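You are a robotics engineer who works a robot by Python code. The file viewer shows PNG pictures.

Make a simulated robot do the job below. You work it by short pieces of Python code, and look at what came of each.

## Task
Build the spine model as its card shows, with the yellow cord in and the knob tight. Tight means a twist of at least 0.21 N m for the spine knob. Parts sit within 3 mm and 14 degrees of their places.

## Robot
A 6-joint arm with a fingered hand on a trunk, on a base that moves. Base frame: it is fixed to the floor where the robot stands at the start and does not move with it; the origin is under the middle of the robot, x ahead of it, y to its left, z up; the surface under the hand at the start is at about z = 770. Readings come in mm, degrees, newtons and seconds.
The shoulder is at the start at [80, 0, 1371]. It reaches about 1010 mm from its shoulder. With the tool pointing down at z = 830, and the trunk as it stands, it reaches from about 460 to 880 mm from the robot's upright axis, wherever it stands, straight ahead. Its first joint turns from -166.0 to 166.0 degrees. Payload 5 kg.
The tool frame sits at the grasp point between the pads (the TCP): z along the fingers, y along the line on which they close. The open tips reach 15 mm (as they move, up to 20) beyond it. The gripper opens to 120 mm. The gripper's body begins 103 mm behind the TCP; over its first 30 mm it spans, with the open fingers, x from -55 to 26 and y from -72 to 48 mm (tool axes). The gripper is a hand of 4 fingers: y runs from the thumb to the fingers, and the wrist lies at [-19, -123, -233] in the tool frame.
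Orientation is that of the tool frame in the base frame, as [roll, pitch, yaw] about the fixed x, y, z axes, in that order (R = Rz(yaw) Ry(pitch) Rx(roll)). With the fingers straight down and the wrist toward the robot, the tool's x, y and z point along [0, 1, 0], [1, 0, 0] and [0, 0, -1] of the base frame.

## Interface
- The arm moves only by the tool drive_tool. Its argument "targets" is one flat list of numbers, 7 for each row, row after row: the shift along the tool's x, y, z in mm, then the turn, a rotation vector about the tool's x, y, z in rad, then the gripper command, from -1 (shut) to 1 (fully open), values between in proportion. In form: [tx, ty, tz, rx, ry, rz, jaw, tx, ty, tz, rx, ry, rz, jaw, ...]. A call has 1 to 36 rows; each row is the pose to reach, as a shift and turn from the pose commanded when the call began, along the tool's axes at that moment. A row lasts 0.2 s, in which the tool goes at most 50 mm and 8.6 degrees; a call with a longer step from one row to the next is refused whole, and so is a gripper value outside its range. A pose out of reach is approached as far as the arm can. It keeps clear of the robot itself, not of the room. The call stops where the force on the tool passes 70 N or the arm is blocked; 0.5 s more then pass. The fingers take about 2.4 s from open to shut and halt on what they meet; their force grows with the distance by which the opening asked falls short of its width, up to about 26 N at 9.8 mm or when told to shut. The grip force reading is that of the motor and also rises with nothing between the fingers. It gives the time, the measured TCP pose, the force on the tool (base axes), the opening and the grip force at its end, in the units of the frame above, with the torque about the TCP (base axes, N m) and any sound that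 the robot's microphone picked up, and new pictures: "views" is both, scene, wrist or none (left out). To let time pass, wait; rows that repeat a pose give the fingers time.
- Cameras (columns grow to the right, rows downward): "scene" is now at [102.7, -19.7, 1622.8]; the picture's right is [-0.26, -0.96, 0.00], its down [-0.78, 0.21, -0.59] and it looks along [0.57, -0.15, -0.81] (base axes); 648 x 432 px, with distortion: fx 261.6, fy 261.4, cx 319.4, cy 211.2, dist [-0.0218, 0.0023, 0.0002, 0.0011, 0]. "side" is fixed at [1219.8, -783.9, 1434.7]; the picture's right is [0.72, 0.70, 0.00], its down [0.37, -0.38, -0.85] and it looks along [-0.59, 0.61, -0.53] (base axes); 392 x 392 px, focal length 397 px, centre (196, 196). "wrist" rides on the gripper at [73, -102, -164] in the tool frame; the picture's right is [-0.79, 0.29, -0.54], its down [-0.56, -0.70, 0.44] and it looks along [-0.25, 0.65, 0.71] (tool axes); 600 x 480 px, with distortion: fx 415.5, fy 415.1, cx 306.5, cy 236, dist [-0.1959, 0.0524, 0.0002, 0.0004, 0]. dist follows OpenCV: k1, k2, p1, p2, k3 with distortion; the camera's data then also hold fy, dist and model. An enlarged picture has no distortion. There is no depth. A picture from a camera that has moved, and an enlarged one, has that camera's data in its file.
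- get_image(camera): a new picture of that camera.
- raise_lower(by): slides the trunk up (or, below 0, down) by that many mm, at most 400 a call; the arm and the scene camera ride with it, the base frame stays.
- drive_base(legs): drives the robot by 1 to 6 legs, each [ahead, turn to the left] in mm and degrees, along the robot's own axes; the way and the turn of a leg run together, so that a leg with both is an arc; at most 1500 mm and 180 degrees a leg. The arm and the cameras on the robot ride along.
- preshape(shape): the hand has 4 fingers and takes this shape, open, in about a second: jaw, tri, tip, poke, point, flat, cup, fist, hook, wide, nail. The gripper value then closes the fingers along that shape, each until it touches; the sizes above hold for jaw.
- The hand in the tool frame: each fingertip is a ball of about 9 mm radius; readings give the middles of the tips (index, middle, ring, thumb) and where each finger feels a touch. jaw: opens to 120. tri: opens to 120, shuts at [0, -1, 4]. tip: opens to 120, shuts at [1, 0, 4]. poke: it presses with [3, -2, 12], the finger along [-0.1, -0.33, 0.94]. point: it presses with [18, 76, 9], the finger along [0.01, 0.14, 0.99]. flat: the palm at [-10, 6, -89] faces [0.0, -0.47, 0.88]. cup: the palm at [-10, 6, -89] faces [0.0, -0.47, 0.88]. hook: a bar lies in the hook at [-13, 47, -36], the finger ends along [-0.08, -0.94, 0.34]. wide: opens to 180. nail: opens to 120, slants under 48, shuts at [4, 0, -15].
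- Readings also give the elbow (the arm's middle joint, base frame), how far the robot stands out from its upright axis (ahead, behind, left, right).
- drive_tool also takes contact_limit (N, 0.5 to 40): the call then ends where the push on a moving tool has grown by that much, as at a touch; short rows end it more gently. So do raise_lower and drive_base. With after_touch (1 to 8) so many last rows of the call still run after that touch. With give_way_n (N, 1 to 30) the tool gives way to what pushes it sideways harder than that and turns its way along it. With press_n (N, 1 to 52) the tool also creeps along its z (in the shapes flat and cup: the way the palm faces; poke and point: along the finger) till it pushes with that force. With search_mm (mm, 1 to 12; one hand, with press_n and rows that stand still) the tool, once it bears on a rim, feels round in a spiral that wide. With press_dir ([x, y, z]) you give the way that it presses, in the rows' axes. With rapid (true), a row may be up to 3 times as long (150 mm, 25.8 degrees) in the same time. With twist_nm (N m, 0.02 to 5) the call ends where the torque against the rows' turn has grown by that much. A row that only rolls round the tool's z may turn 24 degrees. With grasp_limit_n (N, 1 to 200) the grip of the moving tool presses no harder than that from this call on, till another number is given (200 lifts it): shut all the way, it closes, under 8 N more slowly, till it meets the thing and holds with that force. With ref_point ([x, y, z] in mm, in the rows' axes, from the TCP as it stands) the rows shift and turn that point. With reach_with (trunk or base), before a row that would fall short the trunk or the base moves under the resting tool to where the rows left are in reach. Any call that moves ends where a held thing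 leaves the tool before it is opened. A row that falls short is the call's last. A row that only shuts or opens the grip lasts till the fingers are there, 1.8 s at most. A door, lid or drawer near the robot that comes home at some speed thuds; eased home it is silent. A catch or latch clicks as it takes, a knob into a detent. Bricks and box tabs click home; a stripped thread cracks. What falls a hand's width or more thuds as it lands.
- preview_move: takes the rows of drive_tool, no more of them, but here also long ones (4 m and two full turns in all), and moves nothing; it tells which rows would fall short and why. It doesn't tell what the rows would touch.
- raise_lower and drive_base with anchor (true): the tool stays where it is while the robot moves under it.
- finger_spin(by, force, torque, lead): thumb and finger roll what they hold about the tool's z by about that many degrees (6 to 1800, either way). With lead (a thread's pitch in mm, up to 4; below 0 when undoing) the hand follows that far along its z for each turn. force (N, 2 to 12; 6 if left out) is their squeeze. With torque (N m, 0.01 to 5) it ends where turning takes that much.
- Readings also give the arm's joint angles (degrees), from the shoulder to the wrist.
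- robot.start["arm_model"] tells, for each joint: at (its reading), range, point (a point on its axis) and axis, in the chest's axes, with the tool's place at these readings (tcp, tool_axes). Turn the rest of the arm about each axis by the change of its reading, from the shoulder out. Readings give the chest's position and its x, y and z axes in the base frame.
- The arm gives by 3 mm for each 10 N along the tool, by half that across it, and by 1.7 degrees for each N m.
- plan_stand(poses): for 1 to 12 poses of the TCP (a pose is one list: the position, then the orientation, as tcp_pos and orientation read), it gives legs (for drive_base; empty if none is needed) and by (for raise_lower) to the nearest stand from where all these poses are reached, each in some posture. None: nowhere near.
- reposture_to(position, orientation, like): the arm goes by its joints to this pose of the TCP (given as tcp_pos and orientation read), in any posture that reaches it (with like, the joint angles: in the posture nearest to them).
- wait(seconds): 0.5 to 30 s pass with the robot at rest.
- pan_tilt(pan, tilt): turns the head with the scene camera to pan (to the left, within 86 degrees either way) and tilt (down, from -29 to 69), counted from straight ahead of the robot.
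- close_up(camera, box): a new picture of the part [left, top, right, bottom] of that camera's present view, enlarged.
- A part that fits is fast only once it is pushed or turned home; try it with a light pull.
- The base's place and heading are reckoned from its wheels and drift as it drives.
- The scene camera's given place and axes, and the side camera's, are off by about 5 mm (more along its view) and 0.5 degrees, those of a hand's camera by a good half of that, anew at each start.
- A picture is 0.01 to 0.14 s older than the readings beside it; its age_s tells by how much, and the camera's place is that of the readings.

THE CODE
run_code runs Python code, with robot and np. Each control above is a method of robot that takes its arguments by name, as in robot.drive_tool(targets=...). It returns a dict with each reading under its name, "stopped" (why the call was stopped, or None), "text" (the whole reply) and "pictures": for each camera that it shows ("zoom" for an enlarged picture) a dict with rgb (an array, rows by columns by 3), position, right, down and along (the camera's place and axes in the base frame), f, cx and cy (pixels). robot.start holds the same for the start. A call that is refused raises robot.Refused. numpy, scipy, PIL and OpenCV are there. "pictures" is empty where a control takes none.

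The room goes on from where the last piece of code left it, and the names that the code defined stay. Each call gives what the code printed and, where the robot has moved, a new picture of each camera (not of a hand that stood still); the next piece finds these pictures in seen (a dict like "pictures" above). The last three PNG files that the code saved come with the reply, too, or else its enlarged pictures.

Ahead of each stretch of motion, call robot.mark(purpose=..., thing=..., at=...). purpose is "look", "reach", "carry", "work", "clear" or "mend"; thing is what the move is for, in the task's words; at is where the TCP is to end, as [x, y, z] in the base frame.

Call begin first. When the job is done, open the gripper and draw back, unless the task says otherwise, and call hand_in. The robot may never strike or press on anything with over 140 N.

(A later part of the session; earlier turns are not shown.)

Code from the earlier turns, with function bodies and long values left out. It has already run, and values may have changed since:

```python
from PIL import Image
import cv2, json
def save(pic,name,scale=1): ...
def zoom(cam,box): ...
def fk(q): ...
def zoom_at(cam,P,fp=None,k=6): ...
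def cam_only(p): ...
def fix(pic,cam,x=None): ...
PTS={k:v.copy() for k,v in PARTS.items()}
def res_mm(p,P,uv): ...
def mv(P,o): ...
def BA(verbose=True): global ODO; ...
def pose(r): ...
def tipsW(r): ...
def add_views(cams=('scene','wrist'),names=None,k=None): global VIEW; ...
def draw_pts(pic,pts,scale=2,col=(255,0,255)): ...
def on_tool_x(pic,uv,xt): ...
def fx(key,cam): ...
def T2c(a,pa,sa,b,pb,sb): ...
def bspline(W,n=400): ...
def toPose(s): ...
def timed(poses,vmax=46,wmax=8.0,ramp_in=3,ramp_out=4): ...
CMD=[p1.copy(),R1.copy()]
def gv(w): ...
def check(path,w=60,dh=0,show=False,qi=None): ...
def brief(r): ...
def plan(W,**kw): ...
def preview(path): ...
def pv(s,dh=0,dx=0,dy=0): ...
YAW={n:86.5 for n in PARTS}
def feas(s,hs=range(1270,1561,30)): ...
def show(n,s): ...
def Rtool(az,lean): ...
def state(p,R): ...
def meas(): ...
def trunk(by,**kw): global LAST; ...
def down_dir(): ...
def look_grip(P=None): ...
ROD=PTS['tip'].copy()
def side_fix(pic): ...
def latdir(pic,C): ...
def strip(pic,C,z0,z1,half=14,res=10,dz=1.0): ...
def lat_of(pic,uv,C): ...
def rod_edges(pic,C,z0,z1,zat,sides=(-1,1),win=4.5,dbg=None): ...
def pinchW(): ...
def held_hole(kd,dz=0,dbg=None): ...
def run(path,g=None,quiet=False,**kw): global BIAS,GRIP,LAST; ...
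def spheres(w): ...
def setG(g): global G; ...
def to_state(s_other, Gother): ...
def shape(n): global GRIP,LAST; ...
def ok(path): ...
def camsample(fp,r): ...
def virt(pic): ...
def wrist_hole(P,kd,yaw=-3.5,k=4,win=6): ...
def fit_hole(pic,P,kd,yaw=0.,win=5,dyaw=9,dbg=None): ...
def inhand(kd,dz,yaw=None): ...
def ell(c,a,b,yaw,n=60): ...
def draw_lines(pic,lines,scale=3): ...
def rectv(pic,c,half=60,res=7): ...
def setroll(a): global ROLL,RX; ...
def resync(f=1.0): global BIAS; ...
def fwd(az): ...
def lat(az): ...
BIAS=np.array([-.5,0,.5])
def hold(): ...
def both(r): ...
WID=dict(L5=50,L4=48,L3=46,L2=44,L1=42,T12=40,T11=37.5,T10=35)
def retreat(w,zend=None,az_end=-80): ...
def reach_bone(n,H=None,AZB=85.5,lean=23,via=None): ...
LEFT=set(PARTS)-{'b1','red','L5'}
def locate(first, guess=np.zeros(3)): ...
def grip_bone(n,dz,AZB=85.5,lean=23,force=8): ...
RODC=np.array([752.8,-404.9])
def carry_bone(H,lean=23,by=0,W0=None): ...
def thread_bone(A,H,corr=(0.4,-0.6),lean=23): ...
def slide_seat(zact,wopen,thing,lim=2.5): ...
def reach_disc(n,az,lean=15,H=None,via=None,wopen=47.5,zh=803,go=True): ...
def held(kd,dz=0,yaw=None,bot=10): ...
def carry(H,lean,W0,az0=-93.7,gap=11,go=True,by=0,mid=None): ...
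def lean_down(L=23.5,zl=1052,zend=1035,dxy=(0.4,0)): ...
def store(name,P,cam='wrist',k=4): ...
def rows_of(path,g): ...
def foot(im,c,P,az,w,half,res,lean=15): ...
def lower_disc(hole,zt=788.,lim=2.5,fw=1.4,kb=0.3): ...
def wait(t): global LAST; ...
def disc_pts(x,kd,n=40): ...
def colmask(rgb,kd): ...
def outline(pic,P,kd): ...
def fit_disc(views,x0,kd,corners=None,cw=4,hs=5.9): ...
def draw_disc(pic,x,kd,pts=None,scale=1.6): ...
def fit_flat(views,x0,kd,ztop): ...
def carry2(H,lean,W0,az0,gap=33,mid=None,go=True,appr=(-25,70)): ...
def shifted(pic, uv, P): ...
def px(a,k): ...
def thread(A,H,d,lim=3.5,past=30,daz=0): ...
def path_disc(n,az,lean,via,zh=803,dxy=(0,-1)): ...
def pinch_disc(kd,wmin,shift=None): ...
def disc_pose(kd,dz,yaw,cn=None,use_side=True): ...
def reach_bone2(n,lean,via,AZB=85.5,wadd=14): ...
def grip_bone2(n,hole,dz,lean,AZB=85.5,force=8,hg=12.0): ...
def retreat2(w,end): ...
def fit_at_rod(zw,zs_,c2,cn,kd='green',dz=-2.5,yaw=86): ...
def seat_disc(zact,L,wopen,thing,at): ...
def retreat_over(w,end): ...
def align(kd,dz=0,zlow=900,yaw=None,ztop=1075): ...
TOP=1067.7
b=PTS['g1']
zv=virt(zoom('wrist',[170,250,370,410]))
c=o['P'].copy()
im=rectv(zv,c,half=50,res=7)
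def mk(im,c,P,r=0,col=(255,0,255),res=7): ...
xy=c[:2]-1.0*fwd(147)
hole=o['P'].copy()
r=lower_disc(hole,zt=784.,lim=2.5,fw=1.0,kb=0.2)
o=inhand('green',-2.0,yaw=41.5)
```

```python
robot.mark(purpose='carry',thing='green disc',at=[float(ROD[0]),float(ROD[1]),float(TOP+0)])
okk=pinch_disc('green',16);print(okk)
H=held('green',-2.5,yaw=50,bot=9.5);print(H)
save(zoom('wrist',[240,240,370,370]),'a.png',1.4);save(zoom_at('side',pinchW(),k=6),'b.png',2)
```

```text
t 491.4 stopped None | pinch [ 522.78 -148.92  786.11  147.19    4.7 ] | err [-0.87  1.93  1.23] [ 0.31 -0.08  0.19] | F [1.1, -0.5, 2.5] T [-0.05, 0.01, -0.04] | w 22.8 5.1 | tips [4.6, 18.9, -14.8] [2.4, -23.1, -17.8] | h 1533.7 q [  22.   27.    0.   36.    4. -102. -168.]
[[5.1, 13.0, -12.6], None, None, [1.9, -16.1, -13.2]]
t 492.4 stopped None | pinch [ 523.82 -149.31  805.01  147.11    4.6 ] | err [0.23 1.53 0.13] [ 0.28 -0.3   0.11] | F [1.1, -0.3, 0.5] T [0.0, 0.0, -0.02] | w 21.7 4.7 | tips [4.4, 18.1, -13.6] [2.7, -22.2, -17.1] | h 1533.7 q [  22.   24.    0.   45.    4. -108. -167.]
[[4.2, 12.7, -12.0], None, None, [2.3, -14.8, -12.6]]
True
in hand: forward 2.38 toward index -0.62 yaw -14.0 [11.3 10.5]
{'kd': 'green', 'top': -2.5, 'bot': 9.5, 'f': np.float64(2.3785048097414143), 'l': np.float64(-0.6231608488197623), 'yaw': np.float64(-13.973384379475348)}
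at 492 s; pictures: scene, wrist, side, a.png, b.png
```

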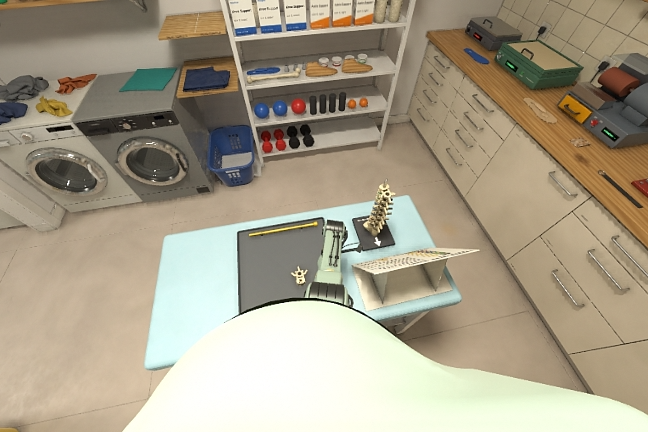

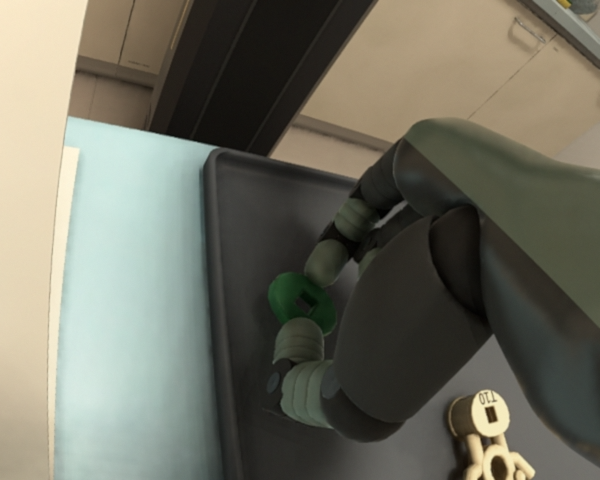

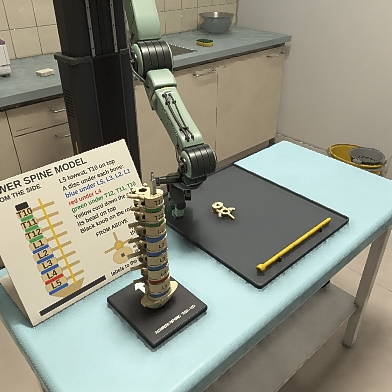

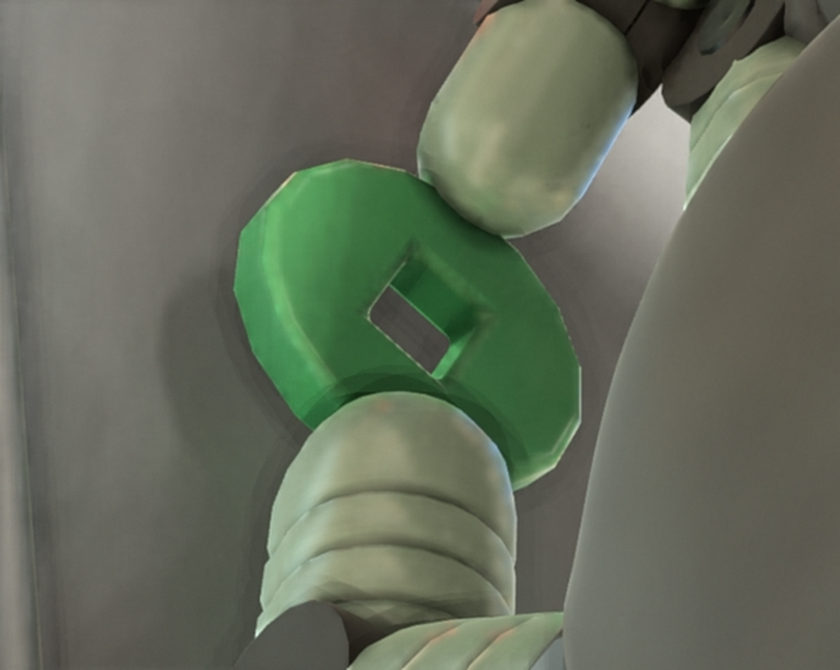

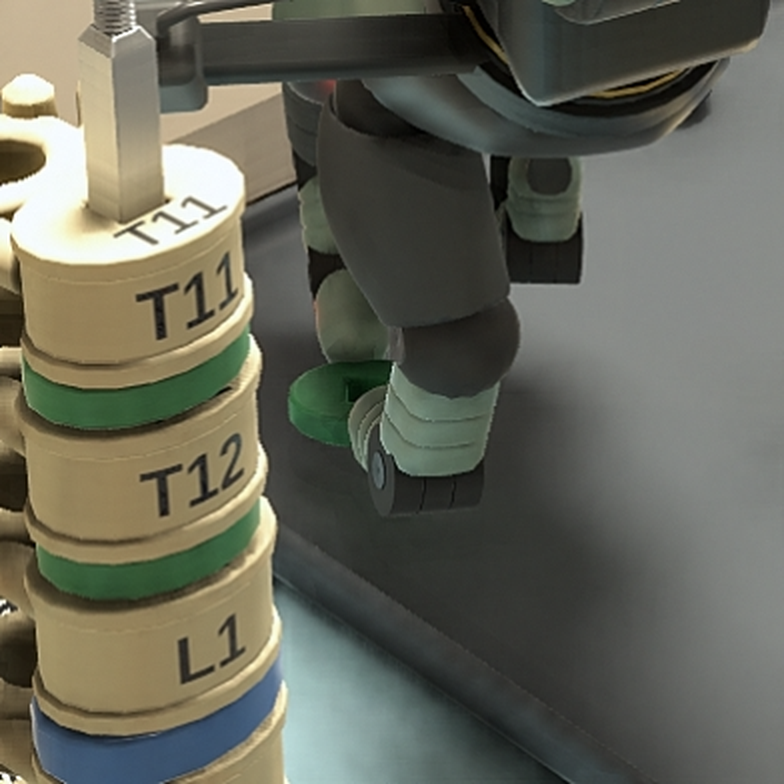

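```python
W0=[np.array([6,3,22,-3,0.]),np.array([45,15,45,-20,1.]),np.array([105,20,90,-60,0.])]
mid=[np.r_[680,-190,1060,40,5]]
path=carry2(H,5,W0,-3.7,gap=14,mid=mid,go=False)
T=check(path,w=30);print(T[:,2].round(0),T[:,5].round(0))
```

```text
rows 24 ikerr 0.0 j4min 46 j6min -111 armaxis-card 141 hand-card 39 hand-rod 19 lowest 804
rows 24 ikerr 0.0 j4min 46 j6min -111 armaxis-card 141 hand-card 39 hand-rod 16 lowest 804
[-109. -111. -111. -111. -110. -109. -109. -108. -107. -107. -106. -106. -105. -104. -103. -103. -102. -100.  -99.  -96.  -94.  -91.  -90.  -89.] [168. 160. 149. 136. 124. 114. 105.  99.  95.  95. 101. 111. 125. 132. 130. 120.  89.  66.  58.  56.  44.  32.  21.  16.]
at 492 s; pictures: scene, wrist, side
```

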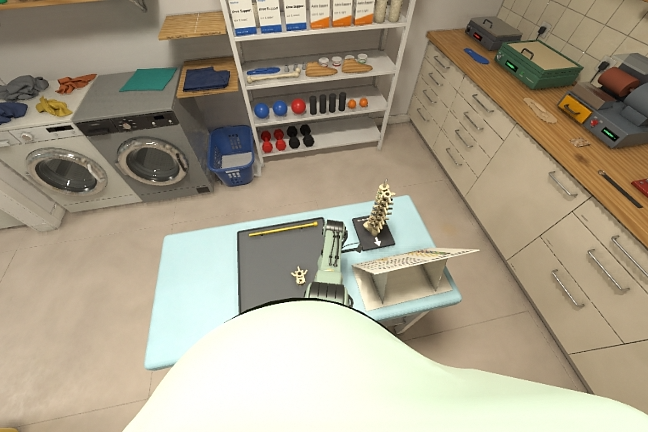

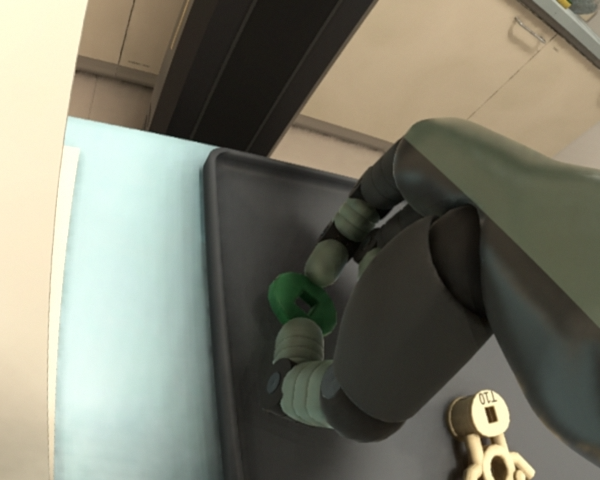

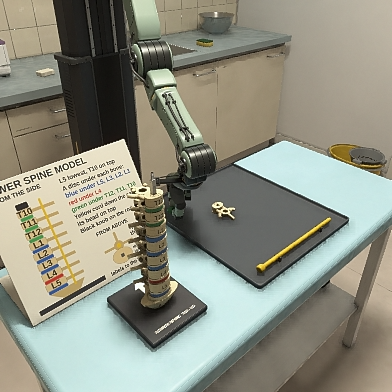

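```python
x,zw=disc_pose('green',-2.5,43.)
zs_=side_fix(zoom_at('side',pinchW(),k=6))
Image.fromarray(draw_disc(zs_,np.r_[x[:3]+BIAS,x[3:]],'green',np.zeros((0,2)),2.4)).save('b.png')
```

```text
fwd 3.36 lat -2.72 dz -0.2 yaw 43.5 res 0.09 normal toward index 0.7 toward fwd -0.2
at 492 s; pictures: a.png, b.png
```

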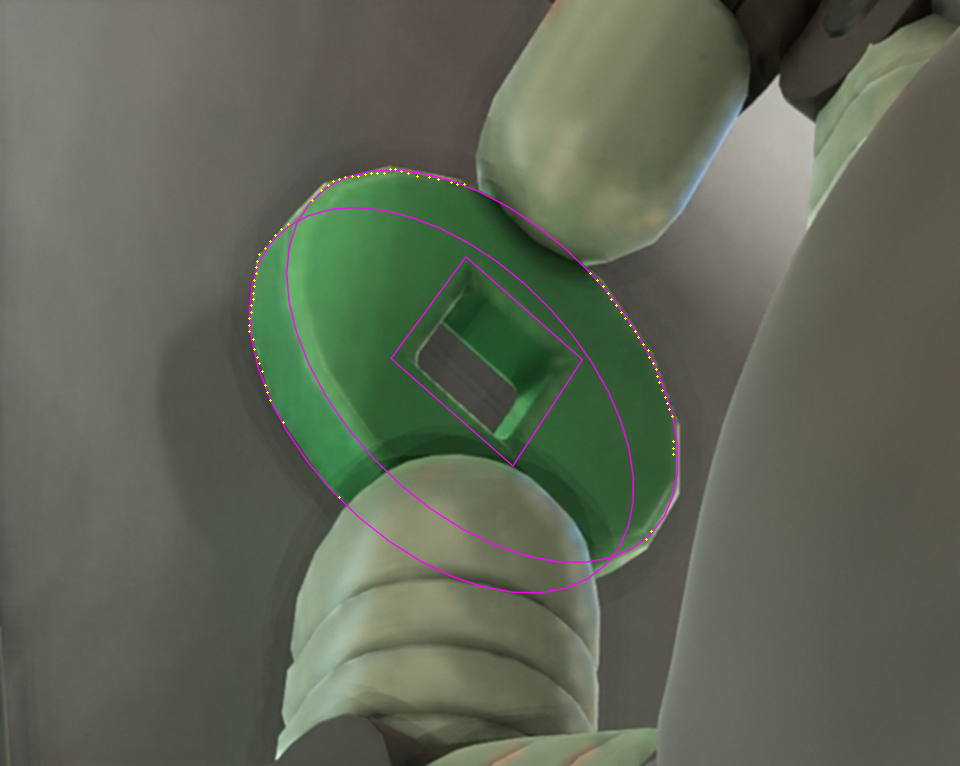

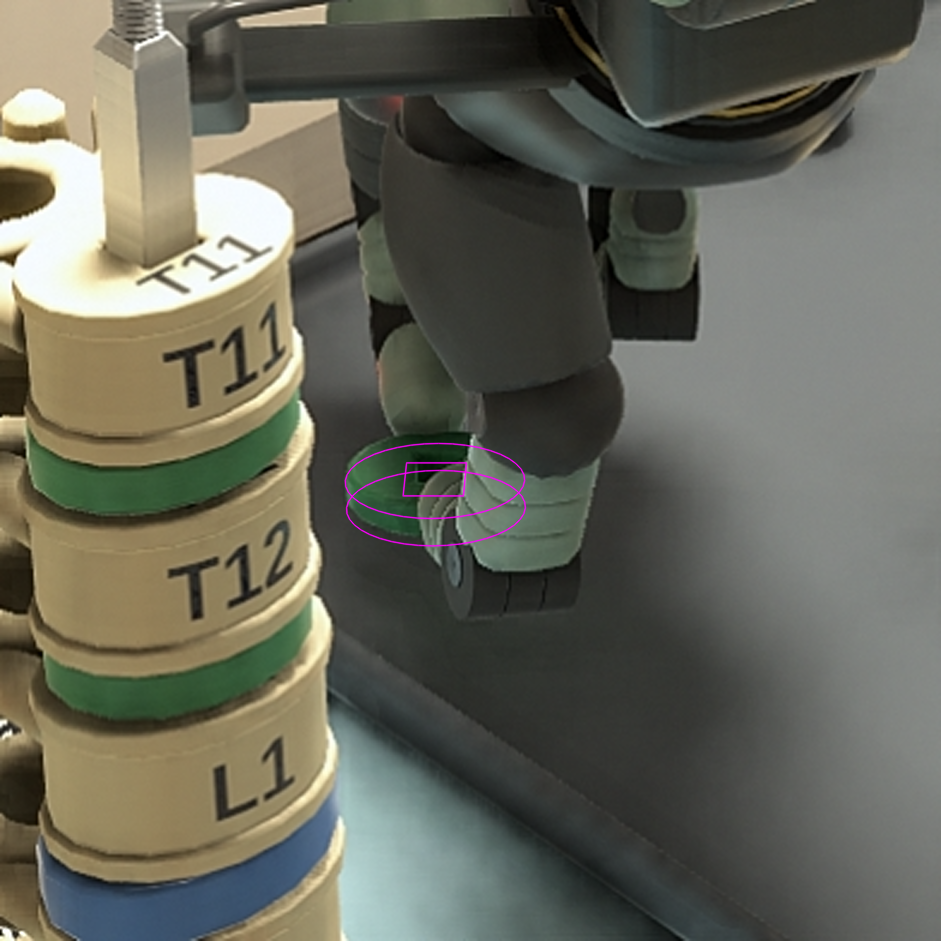

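```python
H.update(f=2.9,l=-1.7,top=-1.5,bot=9.0,yaw=-13.7)
_R=RODC.copy();RODC=RODC+[0,-1.5]
o=carry2(H,5,W0,-3.7,gap=14,mid=mid);RODC=_R
zw=virt(zoom('wrist',[240,260,350,370]));zs_=side_fix(zoom_at('side',pinchW()-[0,0,22],k=6))
save(zw,'a.png',1.6);save(zs_,'b.png',2.4);print(BIAS)
```

```text
rows 24 ikerr 0.0 j4min 46 j6min -111 armaxis-card 141 hand-card 39 hand-rod 19 lowest 804
t 497.5 stopped None | pinch [ 757.09 -406.64 1137.12   10.13    5.2 ] | err [1.72 2.86 2.05] [0.14 0.33 0.13] | F [0.3, -0.2, 0.1] T [0.01, -0.03, 0.01] | w 22.1 5.4 | tips [4.4, 18.1, -13.6] [2.7, -22.2, -17.1] | h 1533.7 q [ 46.  45.   0.  64.  34. -89. -49.]
[[4.2, 13.1, -11.9], None, None, [2.4, -15.6, -13.1]]
in hand: forward 2.26 toward index -1.65 yaw -13.5 [11.  10.9]
[1.   2.35 1.54]
at 498 s; pictures: scene, wrist, side, a.png, b.png
```

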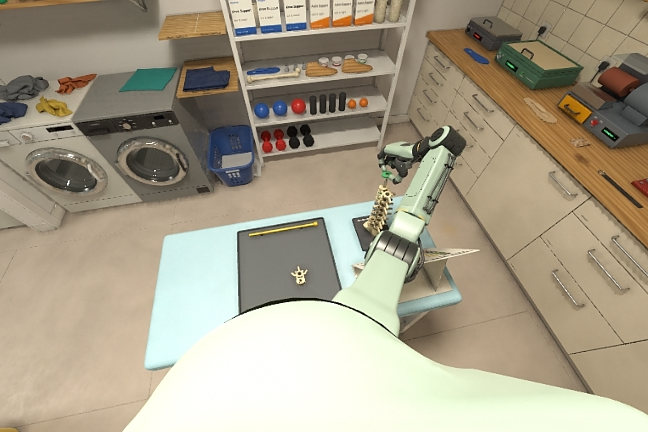

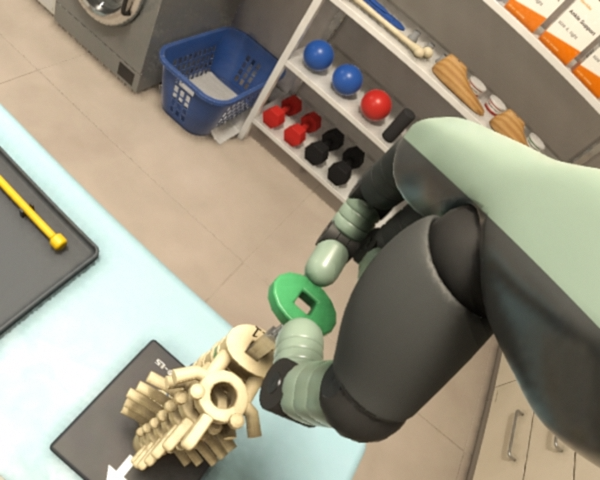

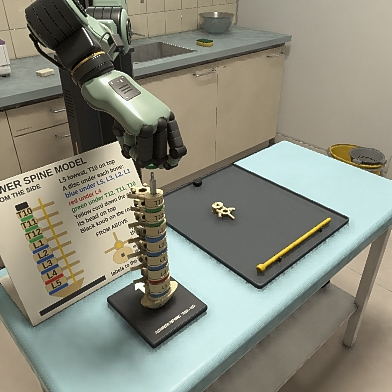

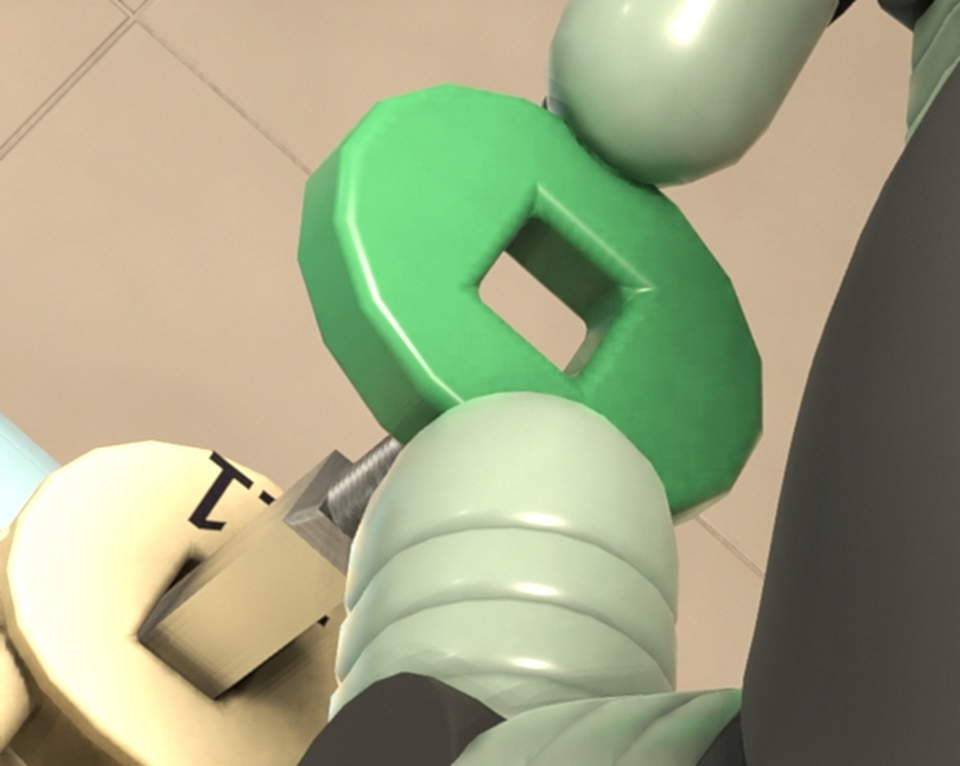

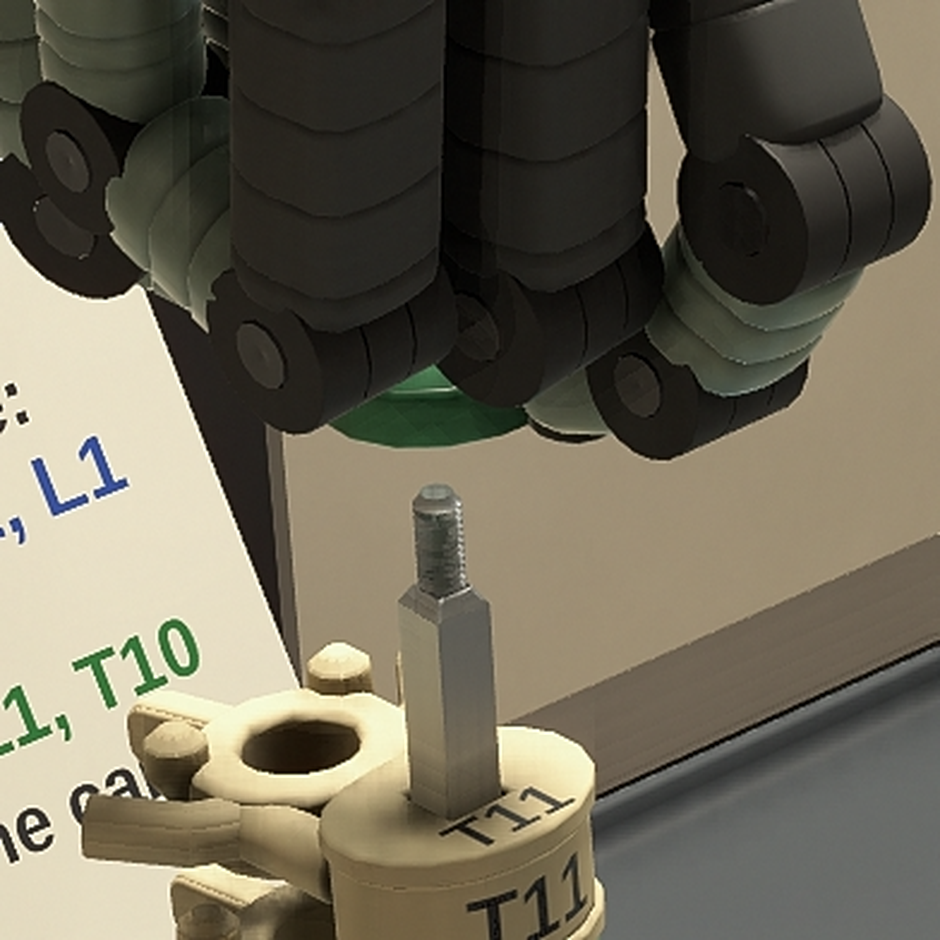

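```python
x,off=fit_at_rod(zw,zs_,(284,521),[(540,185),(653,290),(464,286)],dz=-1.5)
zc=fix(zoom_at('scene',pinchW()-[0,0,18],k=6),'scene');save(zc,'c.png',1.5)
```

```text
rod in cmd frame [ 751.68 -410.09 1095.46]
[ 753.36 -402.51 1133.71   -0.06    2.54   86.11] 0.07 lower mouth - rod [1.79 2.99] rel pinch z -3.406108914641891
at 498 s; pictures: a.png, b.png, c.png
```

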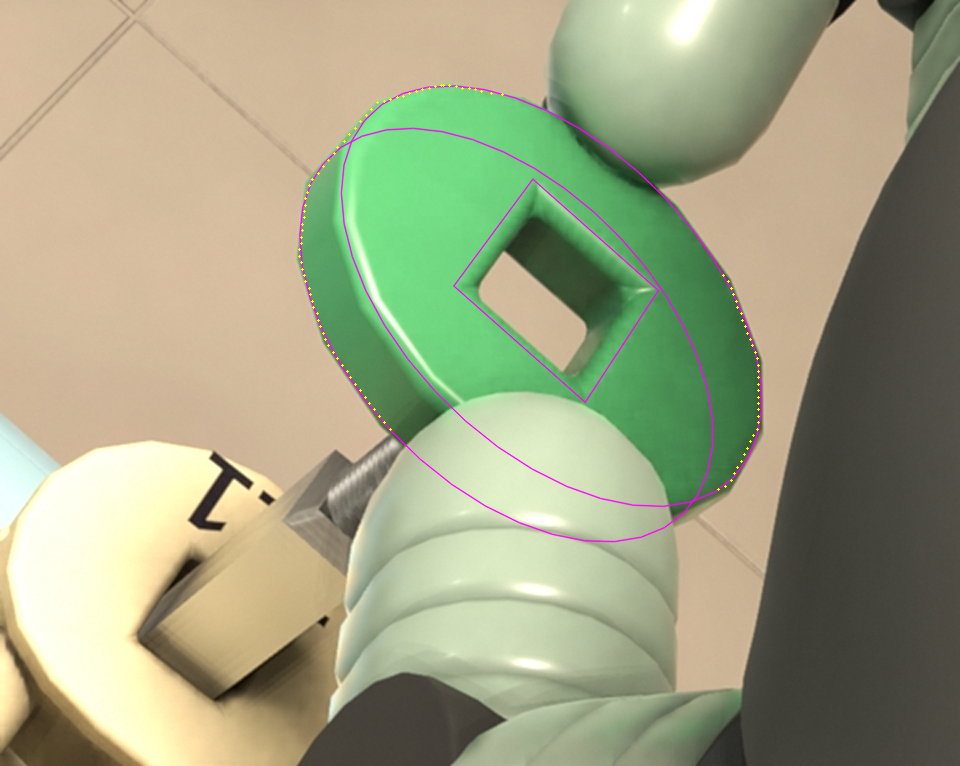

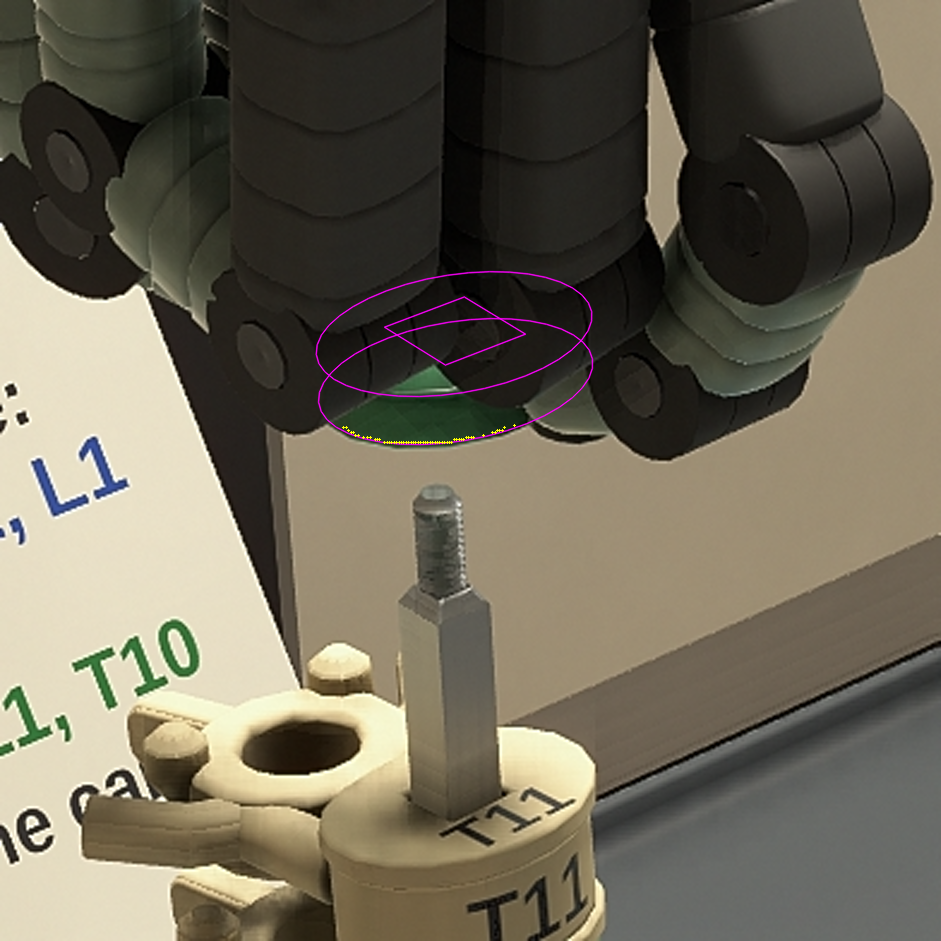

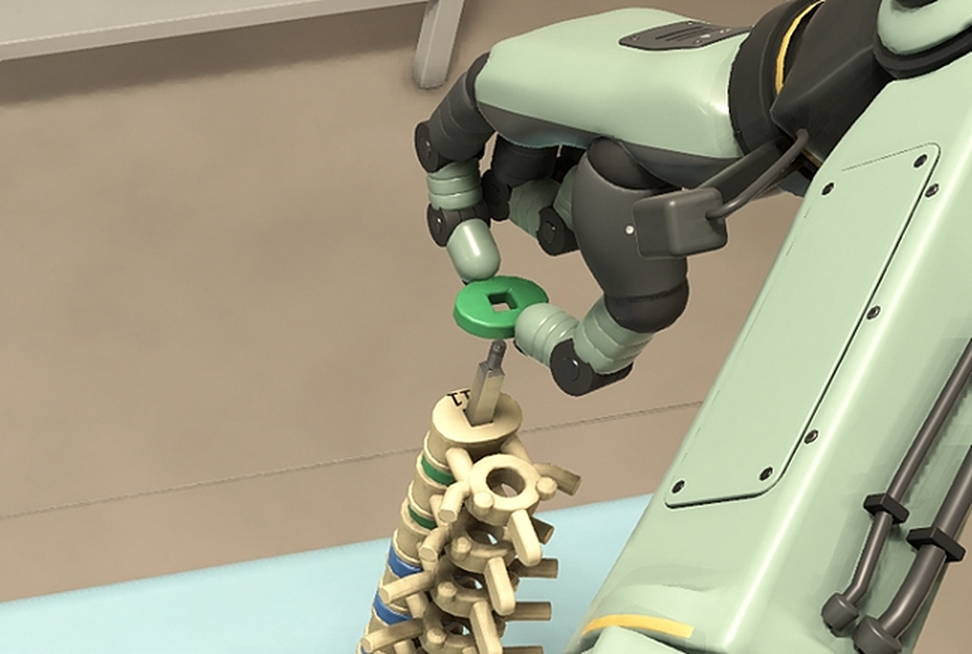

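```python
A={'P':x[:3]}
r=thread(A,H,np.array([-1.7,-2.9]),lim=4.0,past=28)
save(zoom_at('side',pinchW()-[0,0,10],k=6),'b.png',2);save(zoom_at('scene',pinchW()-[0,0,10],k=6),'c.png',1.5);save(zoom('wrist',[240,260,350,370]),'a.png',1.6)
```

```text
t 500.7 stopped None | pinch [ 753.59 -409.74 1093.12   10.13    5.2 ] | err [-0.08  2.66 -0.04] [0.14 0.33 0.13] | F [-0.1, 0.1, 0.0] T [-0.04, -0.04, 0.02] | w 22.0 5.1 | tips [4.4, 18.1, -13.6] [2.7, -22.2, -17.1] | h 1533.7 q [ 46.  44.   0.  59.  34. -84. -53.]
[[4.7, 12.7, -11.4], None, None, [2.4, -15.0, -11.9]]
in hand: forward 3.01 toward index -1.9 yaw -12.4 [10.7 10. ]
at 501 s; pictures: scene, wrist, side, b.png, c.png, a.png
```

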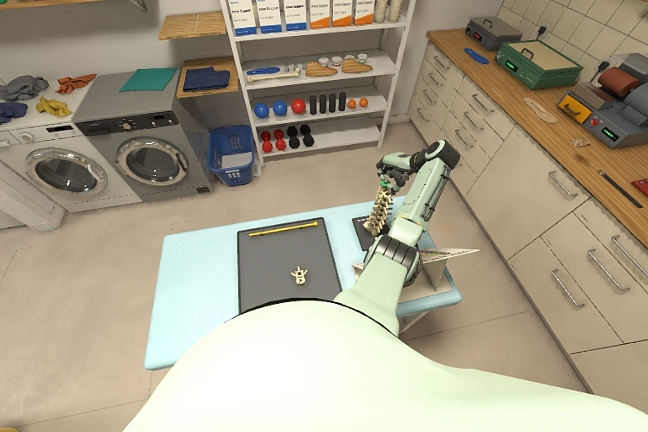

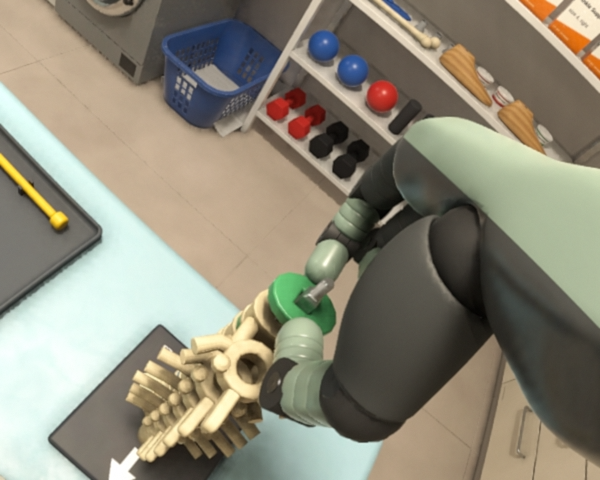

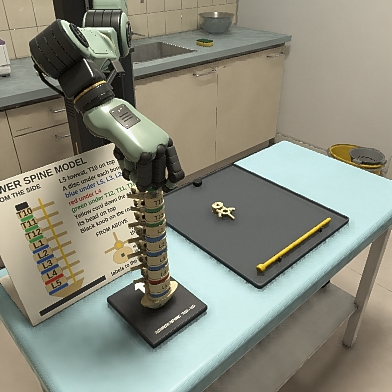

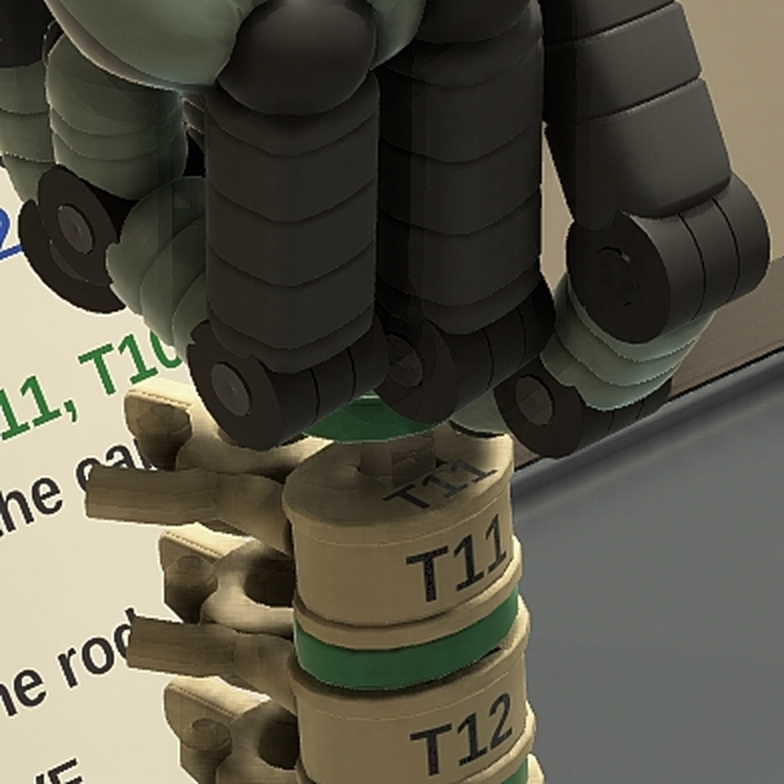

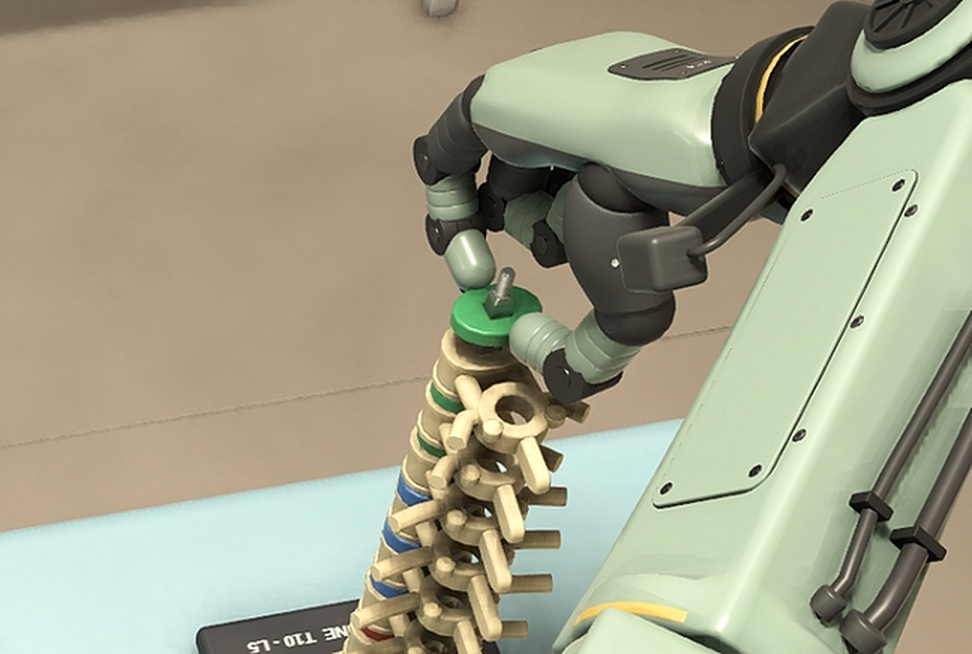

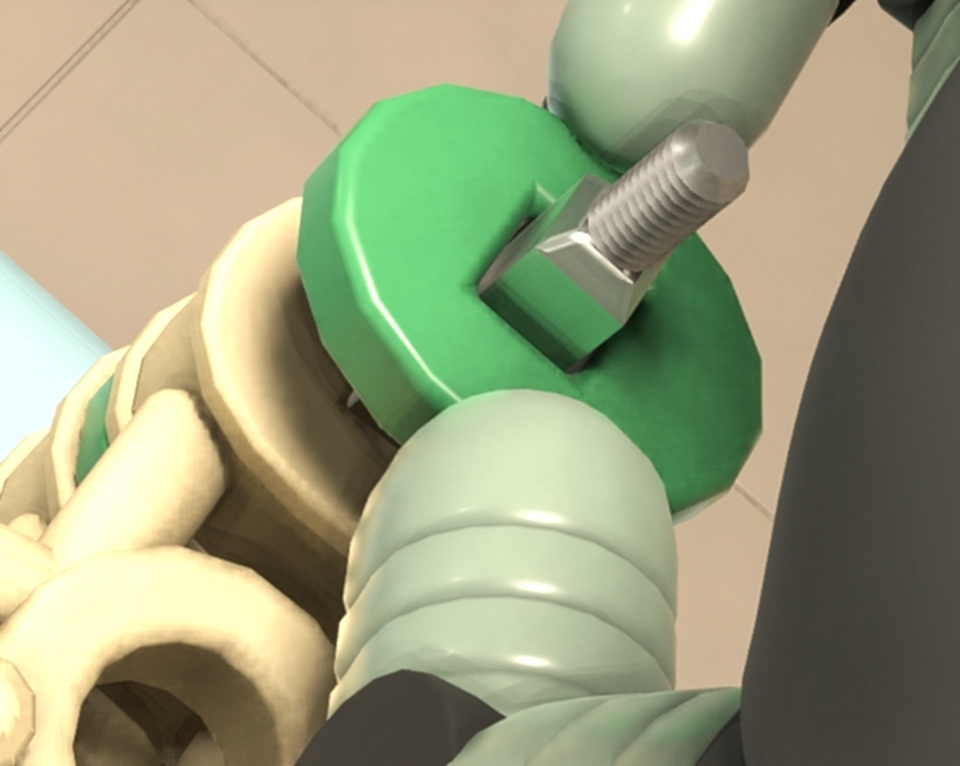

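```python
s=state(*CMD);zc=TOP+10.3-BIAS[2]
r=run([toPose(np.r_[s[:2],z,s[3],s[4]]) for z in zc+np.array([10,6,3.5,2,.5,-1,-2.5,-4])],contact_limit=3)
print(r.get('touch'))
save(zoom_at('side',pinchW()-[0,0,10],k=6),'b.png',2);save(zoom_at('scene',pinchW()-[0,0,10],k=6),'c.png',1.5);save(zoom('wrist',[240,260,350,370]),'a.png',1.6)
```

```text
t 502.7 stopped stopped in row 7: the force on the tool changed by as much as was asked; the commanded pose now lies on the row's line, as far along as the tool got | pinch [ 753.19 -411.31 1079.92   10.13    5.1 ] | err [-0.48  1.06  0.59] [0.05 0.31 0.13] | F [2.7, 0.2, 1.5] T [0.0, 0.0, -0.01] | w 21.2 4.9 | tips [3.8, 18.9, -15.9] [2.8, -23.0, -16.2] | h 1533.7 q [ 47.  44.   0.  57.  35. -82. -54.]
[[3.7, 12.0, -12.1], None, None, [3.2, -15.1, -12.5]]
at 503 s; pictures: scene, wrist, side, b.png, c.png, a.png
```

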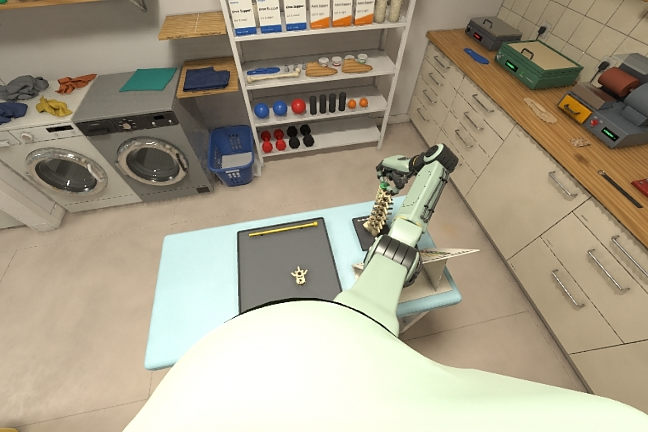

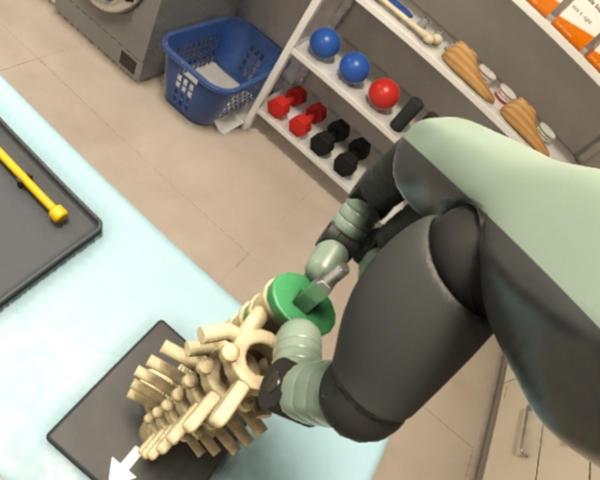

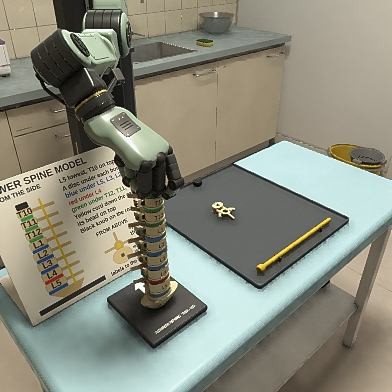

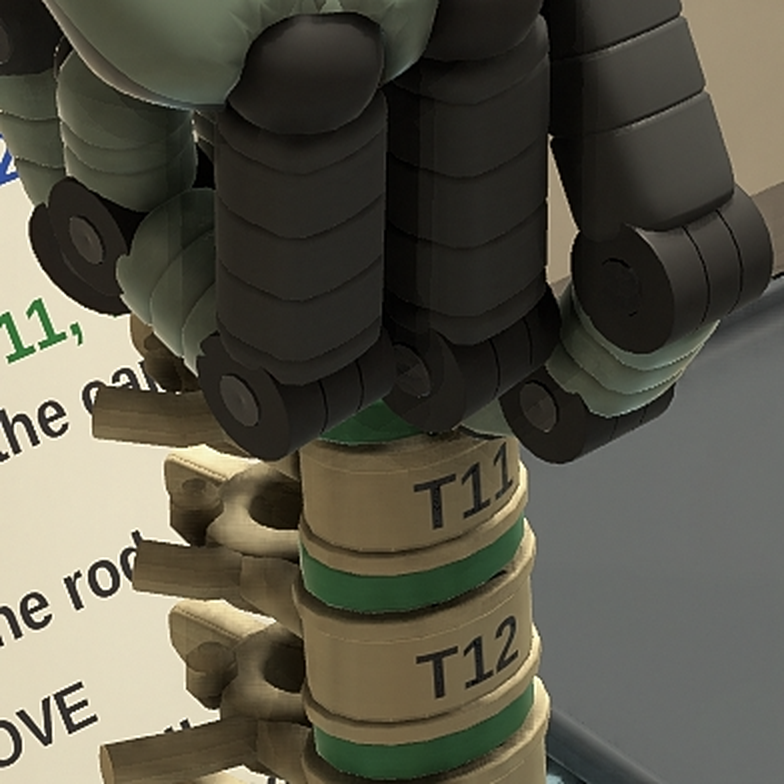

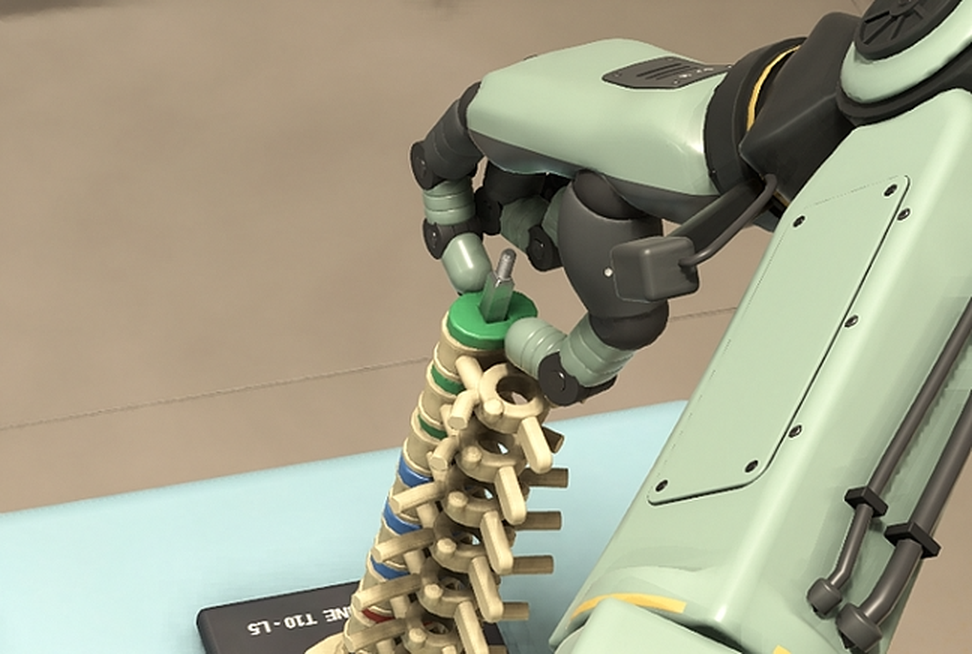

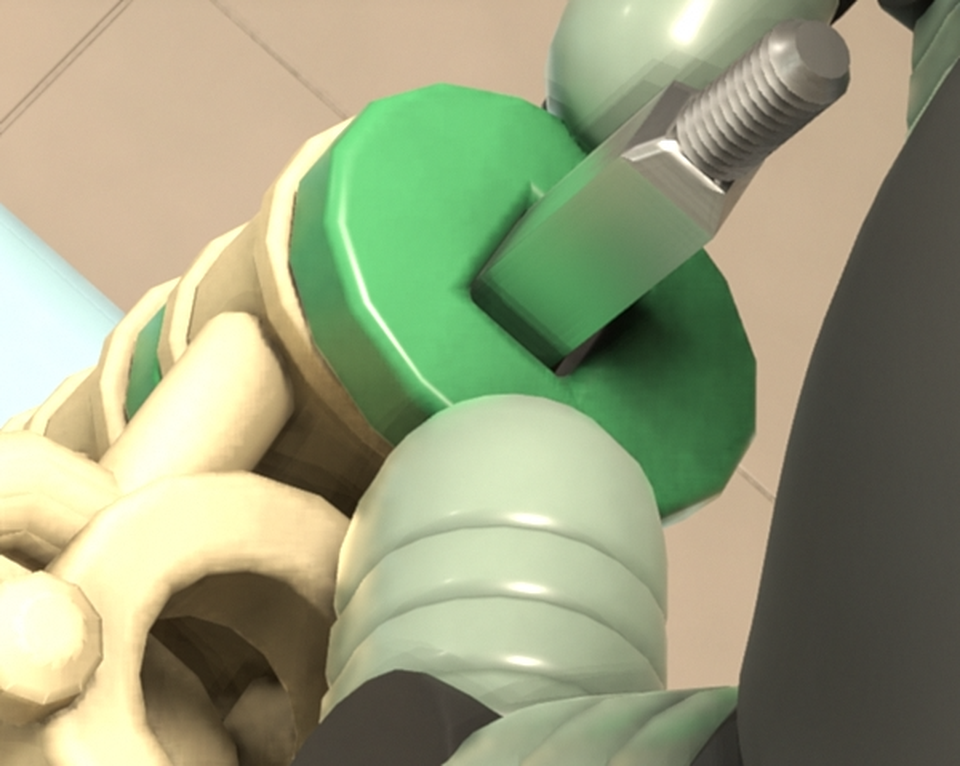

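```python
robot.mark(purpose='clear',thing='green disc',at=[690.,-230.,1090.])
r=run(hold(),gv(36));print(r.get('touch'))
retreat_over(36,[685,-225,1085,40,10])
TOP=1074.7;LEFT.discard('g1')
shape('tip');setroll(1.8)
save(zoom_at('side',np.r_[ROD[:2],1065],k=6),'b.png',2);save(zoom_at('scene',np.r_[ROD[:2],1040],k=6),'c.png',1.5)
print(PTS['T10'],YAW.get('T10'),WID)
```

```text
t 504.2 stopped None | pinch [ 754.39 -410.64 1078.72   10.13    5.2 ] | err [ 0.72  1.76 -0.61] [0.14 0.33 0.13] | F [-0.6, -0.5, 0.1] T [0.02, 0.01, -0.04] | w 36.8 0.0 | tips [2.8, 27.8, -15.4] [3.8, -29.7, -16.6] | h 1533.7 q [ 47.  44.   0.  57.  35. -82. -54.]
None
rows 10 ikerr 0.0 j4min 58 j6min -108 armaxis-card 193 hand-card 181 hand-rod 6 lowest 1074
[  6.  11.  28.  42.  41.  63.  90. 108. 116. 120.]
t 506.7 stopped None | pinch [ 685.26 -223.25 1084.53   40.08    9.8 ] | err [ 0.32  1.73 -0.47] [-0.09 -0.2   0.08] | F [0.5, -0.4, -0.2] T [0.01, -0.02, 0.02] | w 36.2 0.1 | tips [3.2, 27.1, -14.7] [2.3, -28.1, -16.5] | h 1533.7 q [  39.   29.    0.   84.   43. -108.  -60.]
[593.33 -39.67 799.37] 86.5 {'L5': 50, 'L4': 48, 'L3': 46, 'L2': 44, 'L1': 42, 'T12': 40, 'T11': 37.5, 'T10': 35}
at 508 s; pictures: scene, wrist, side, b.png, c.png
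```

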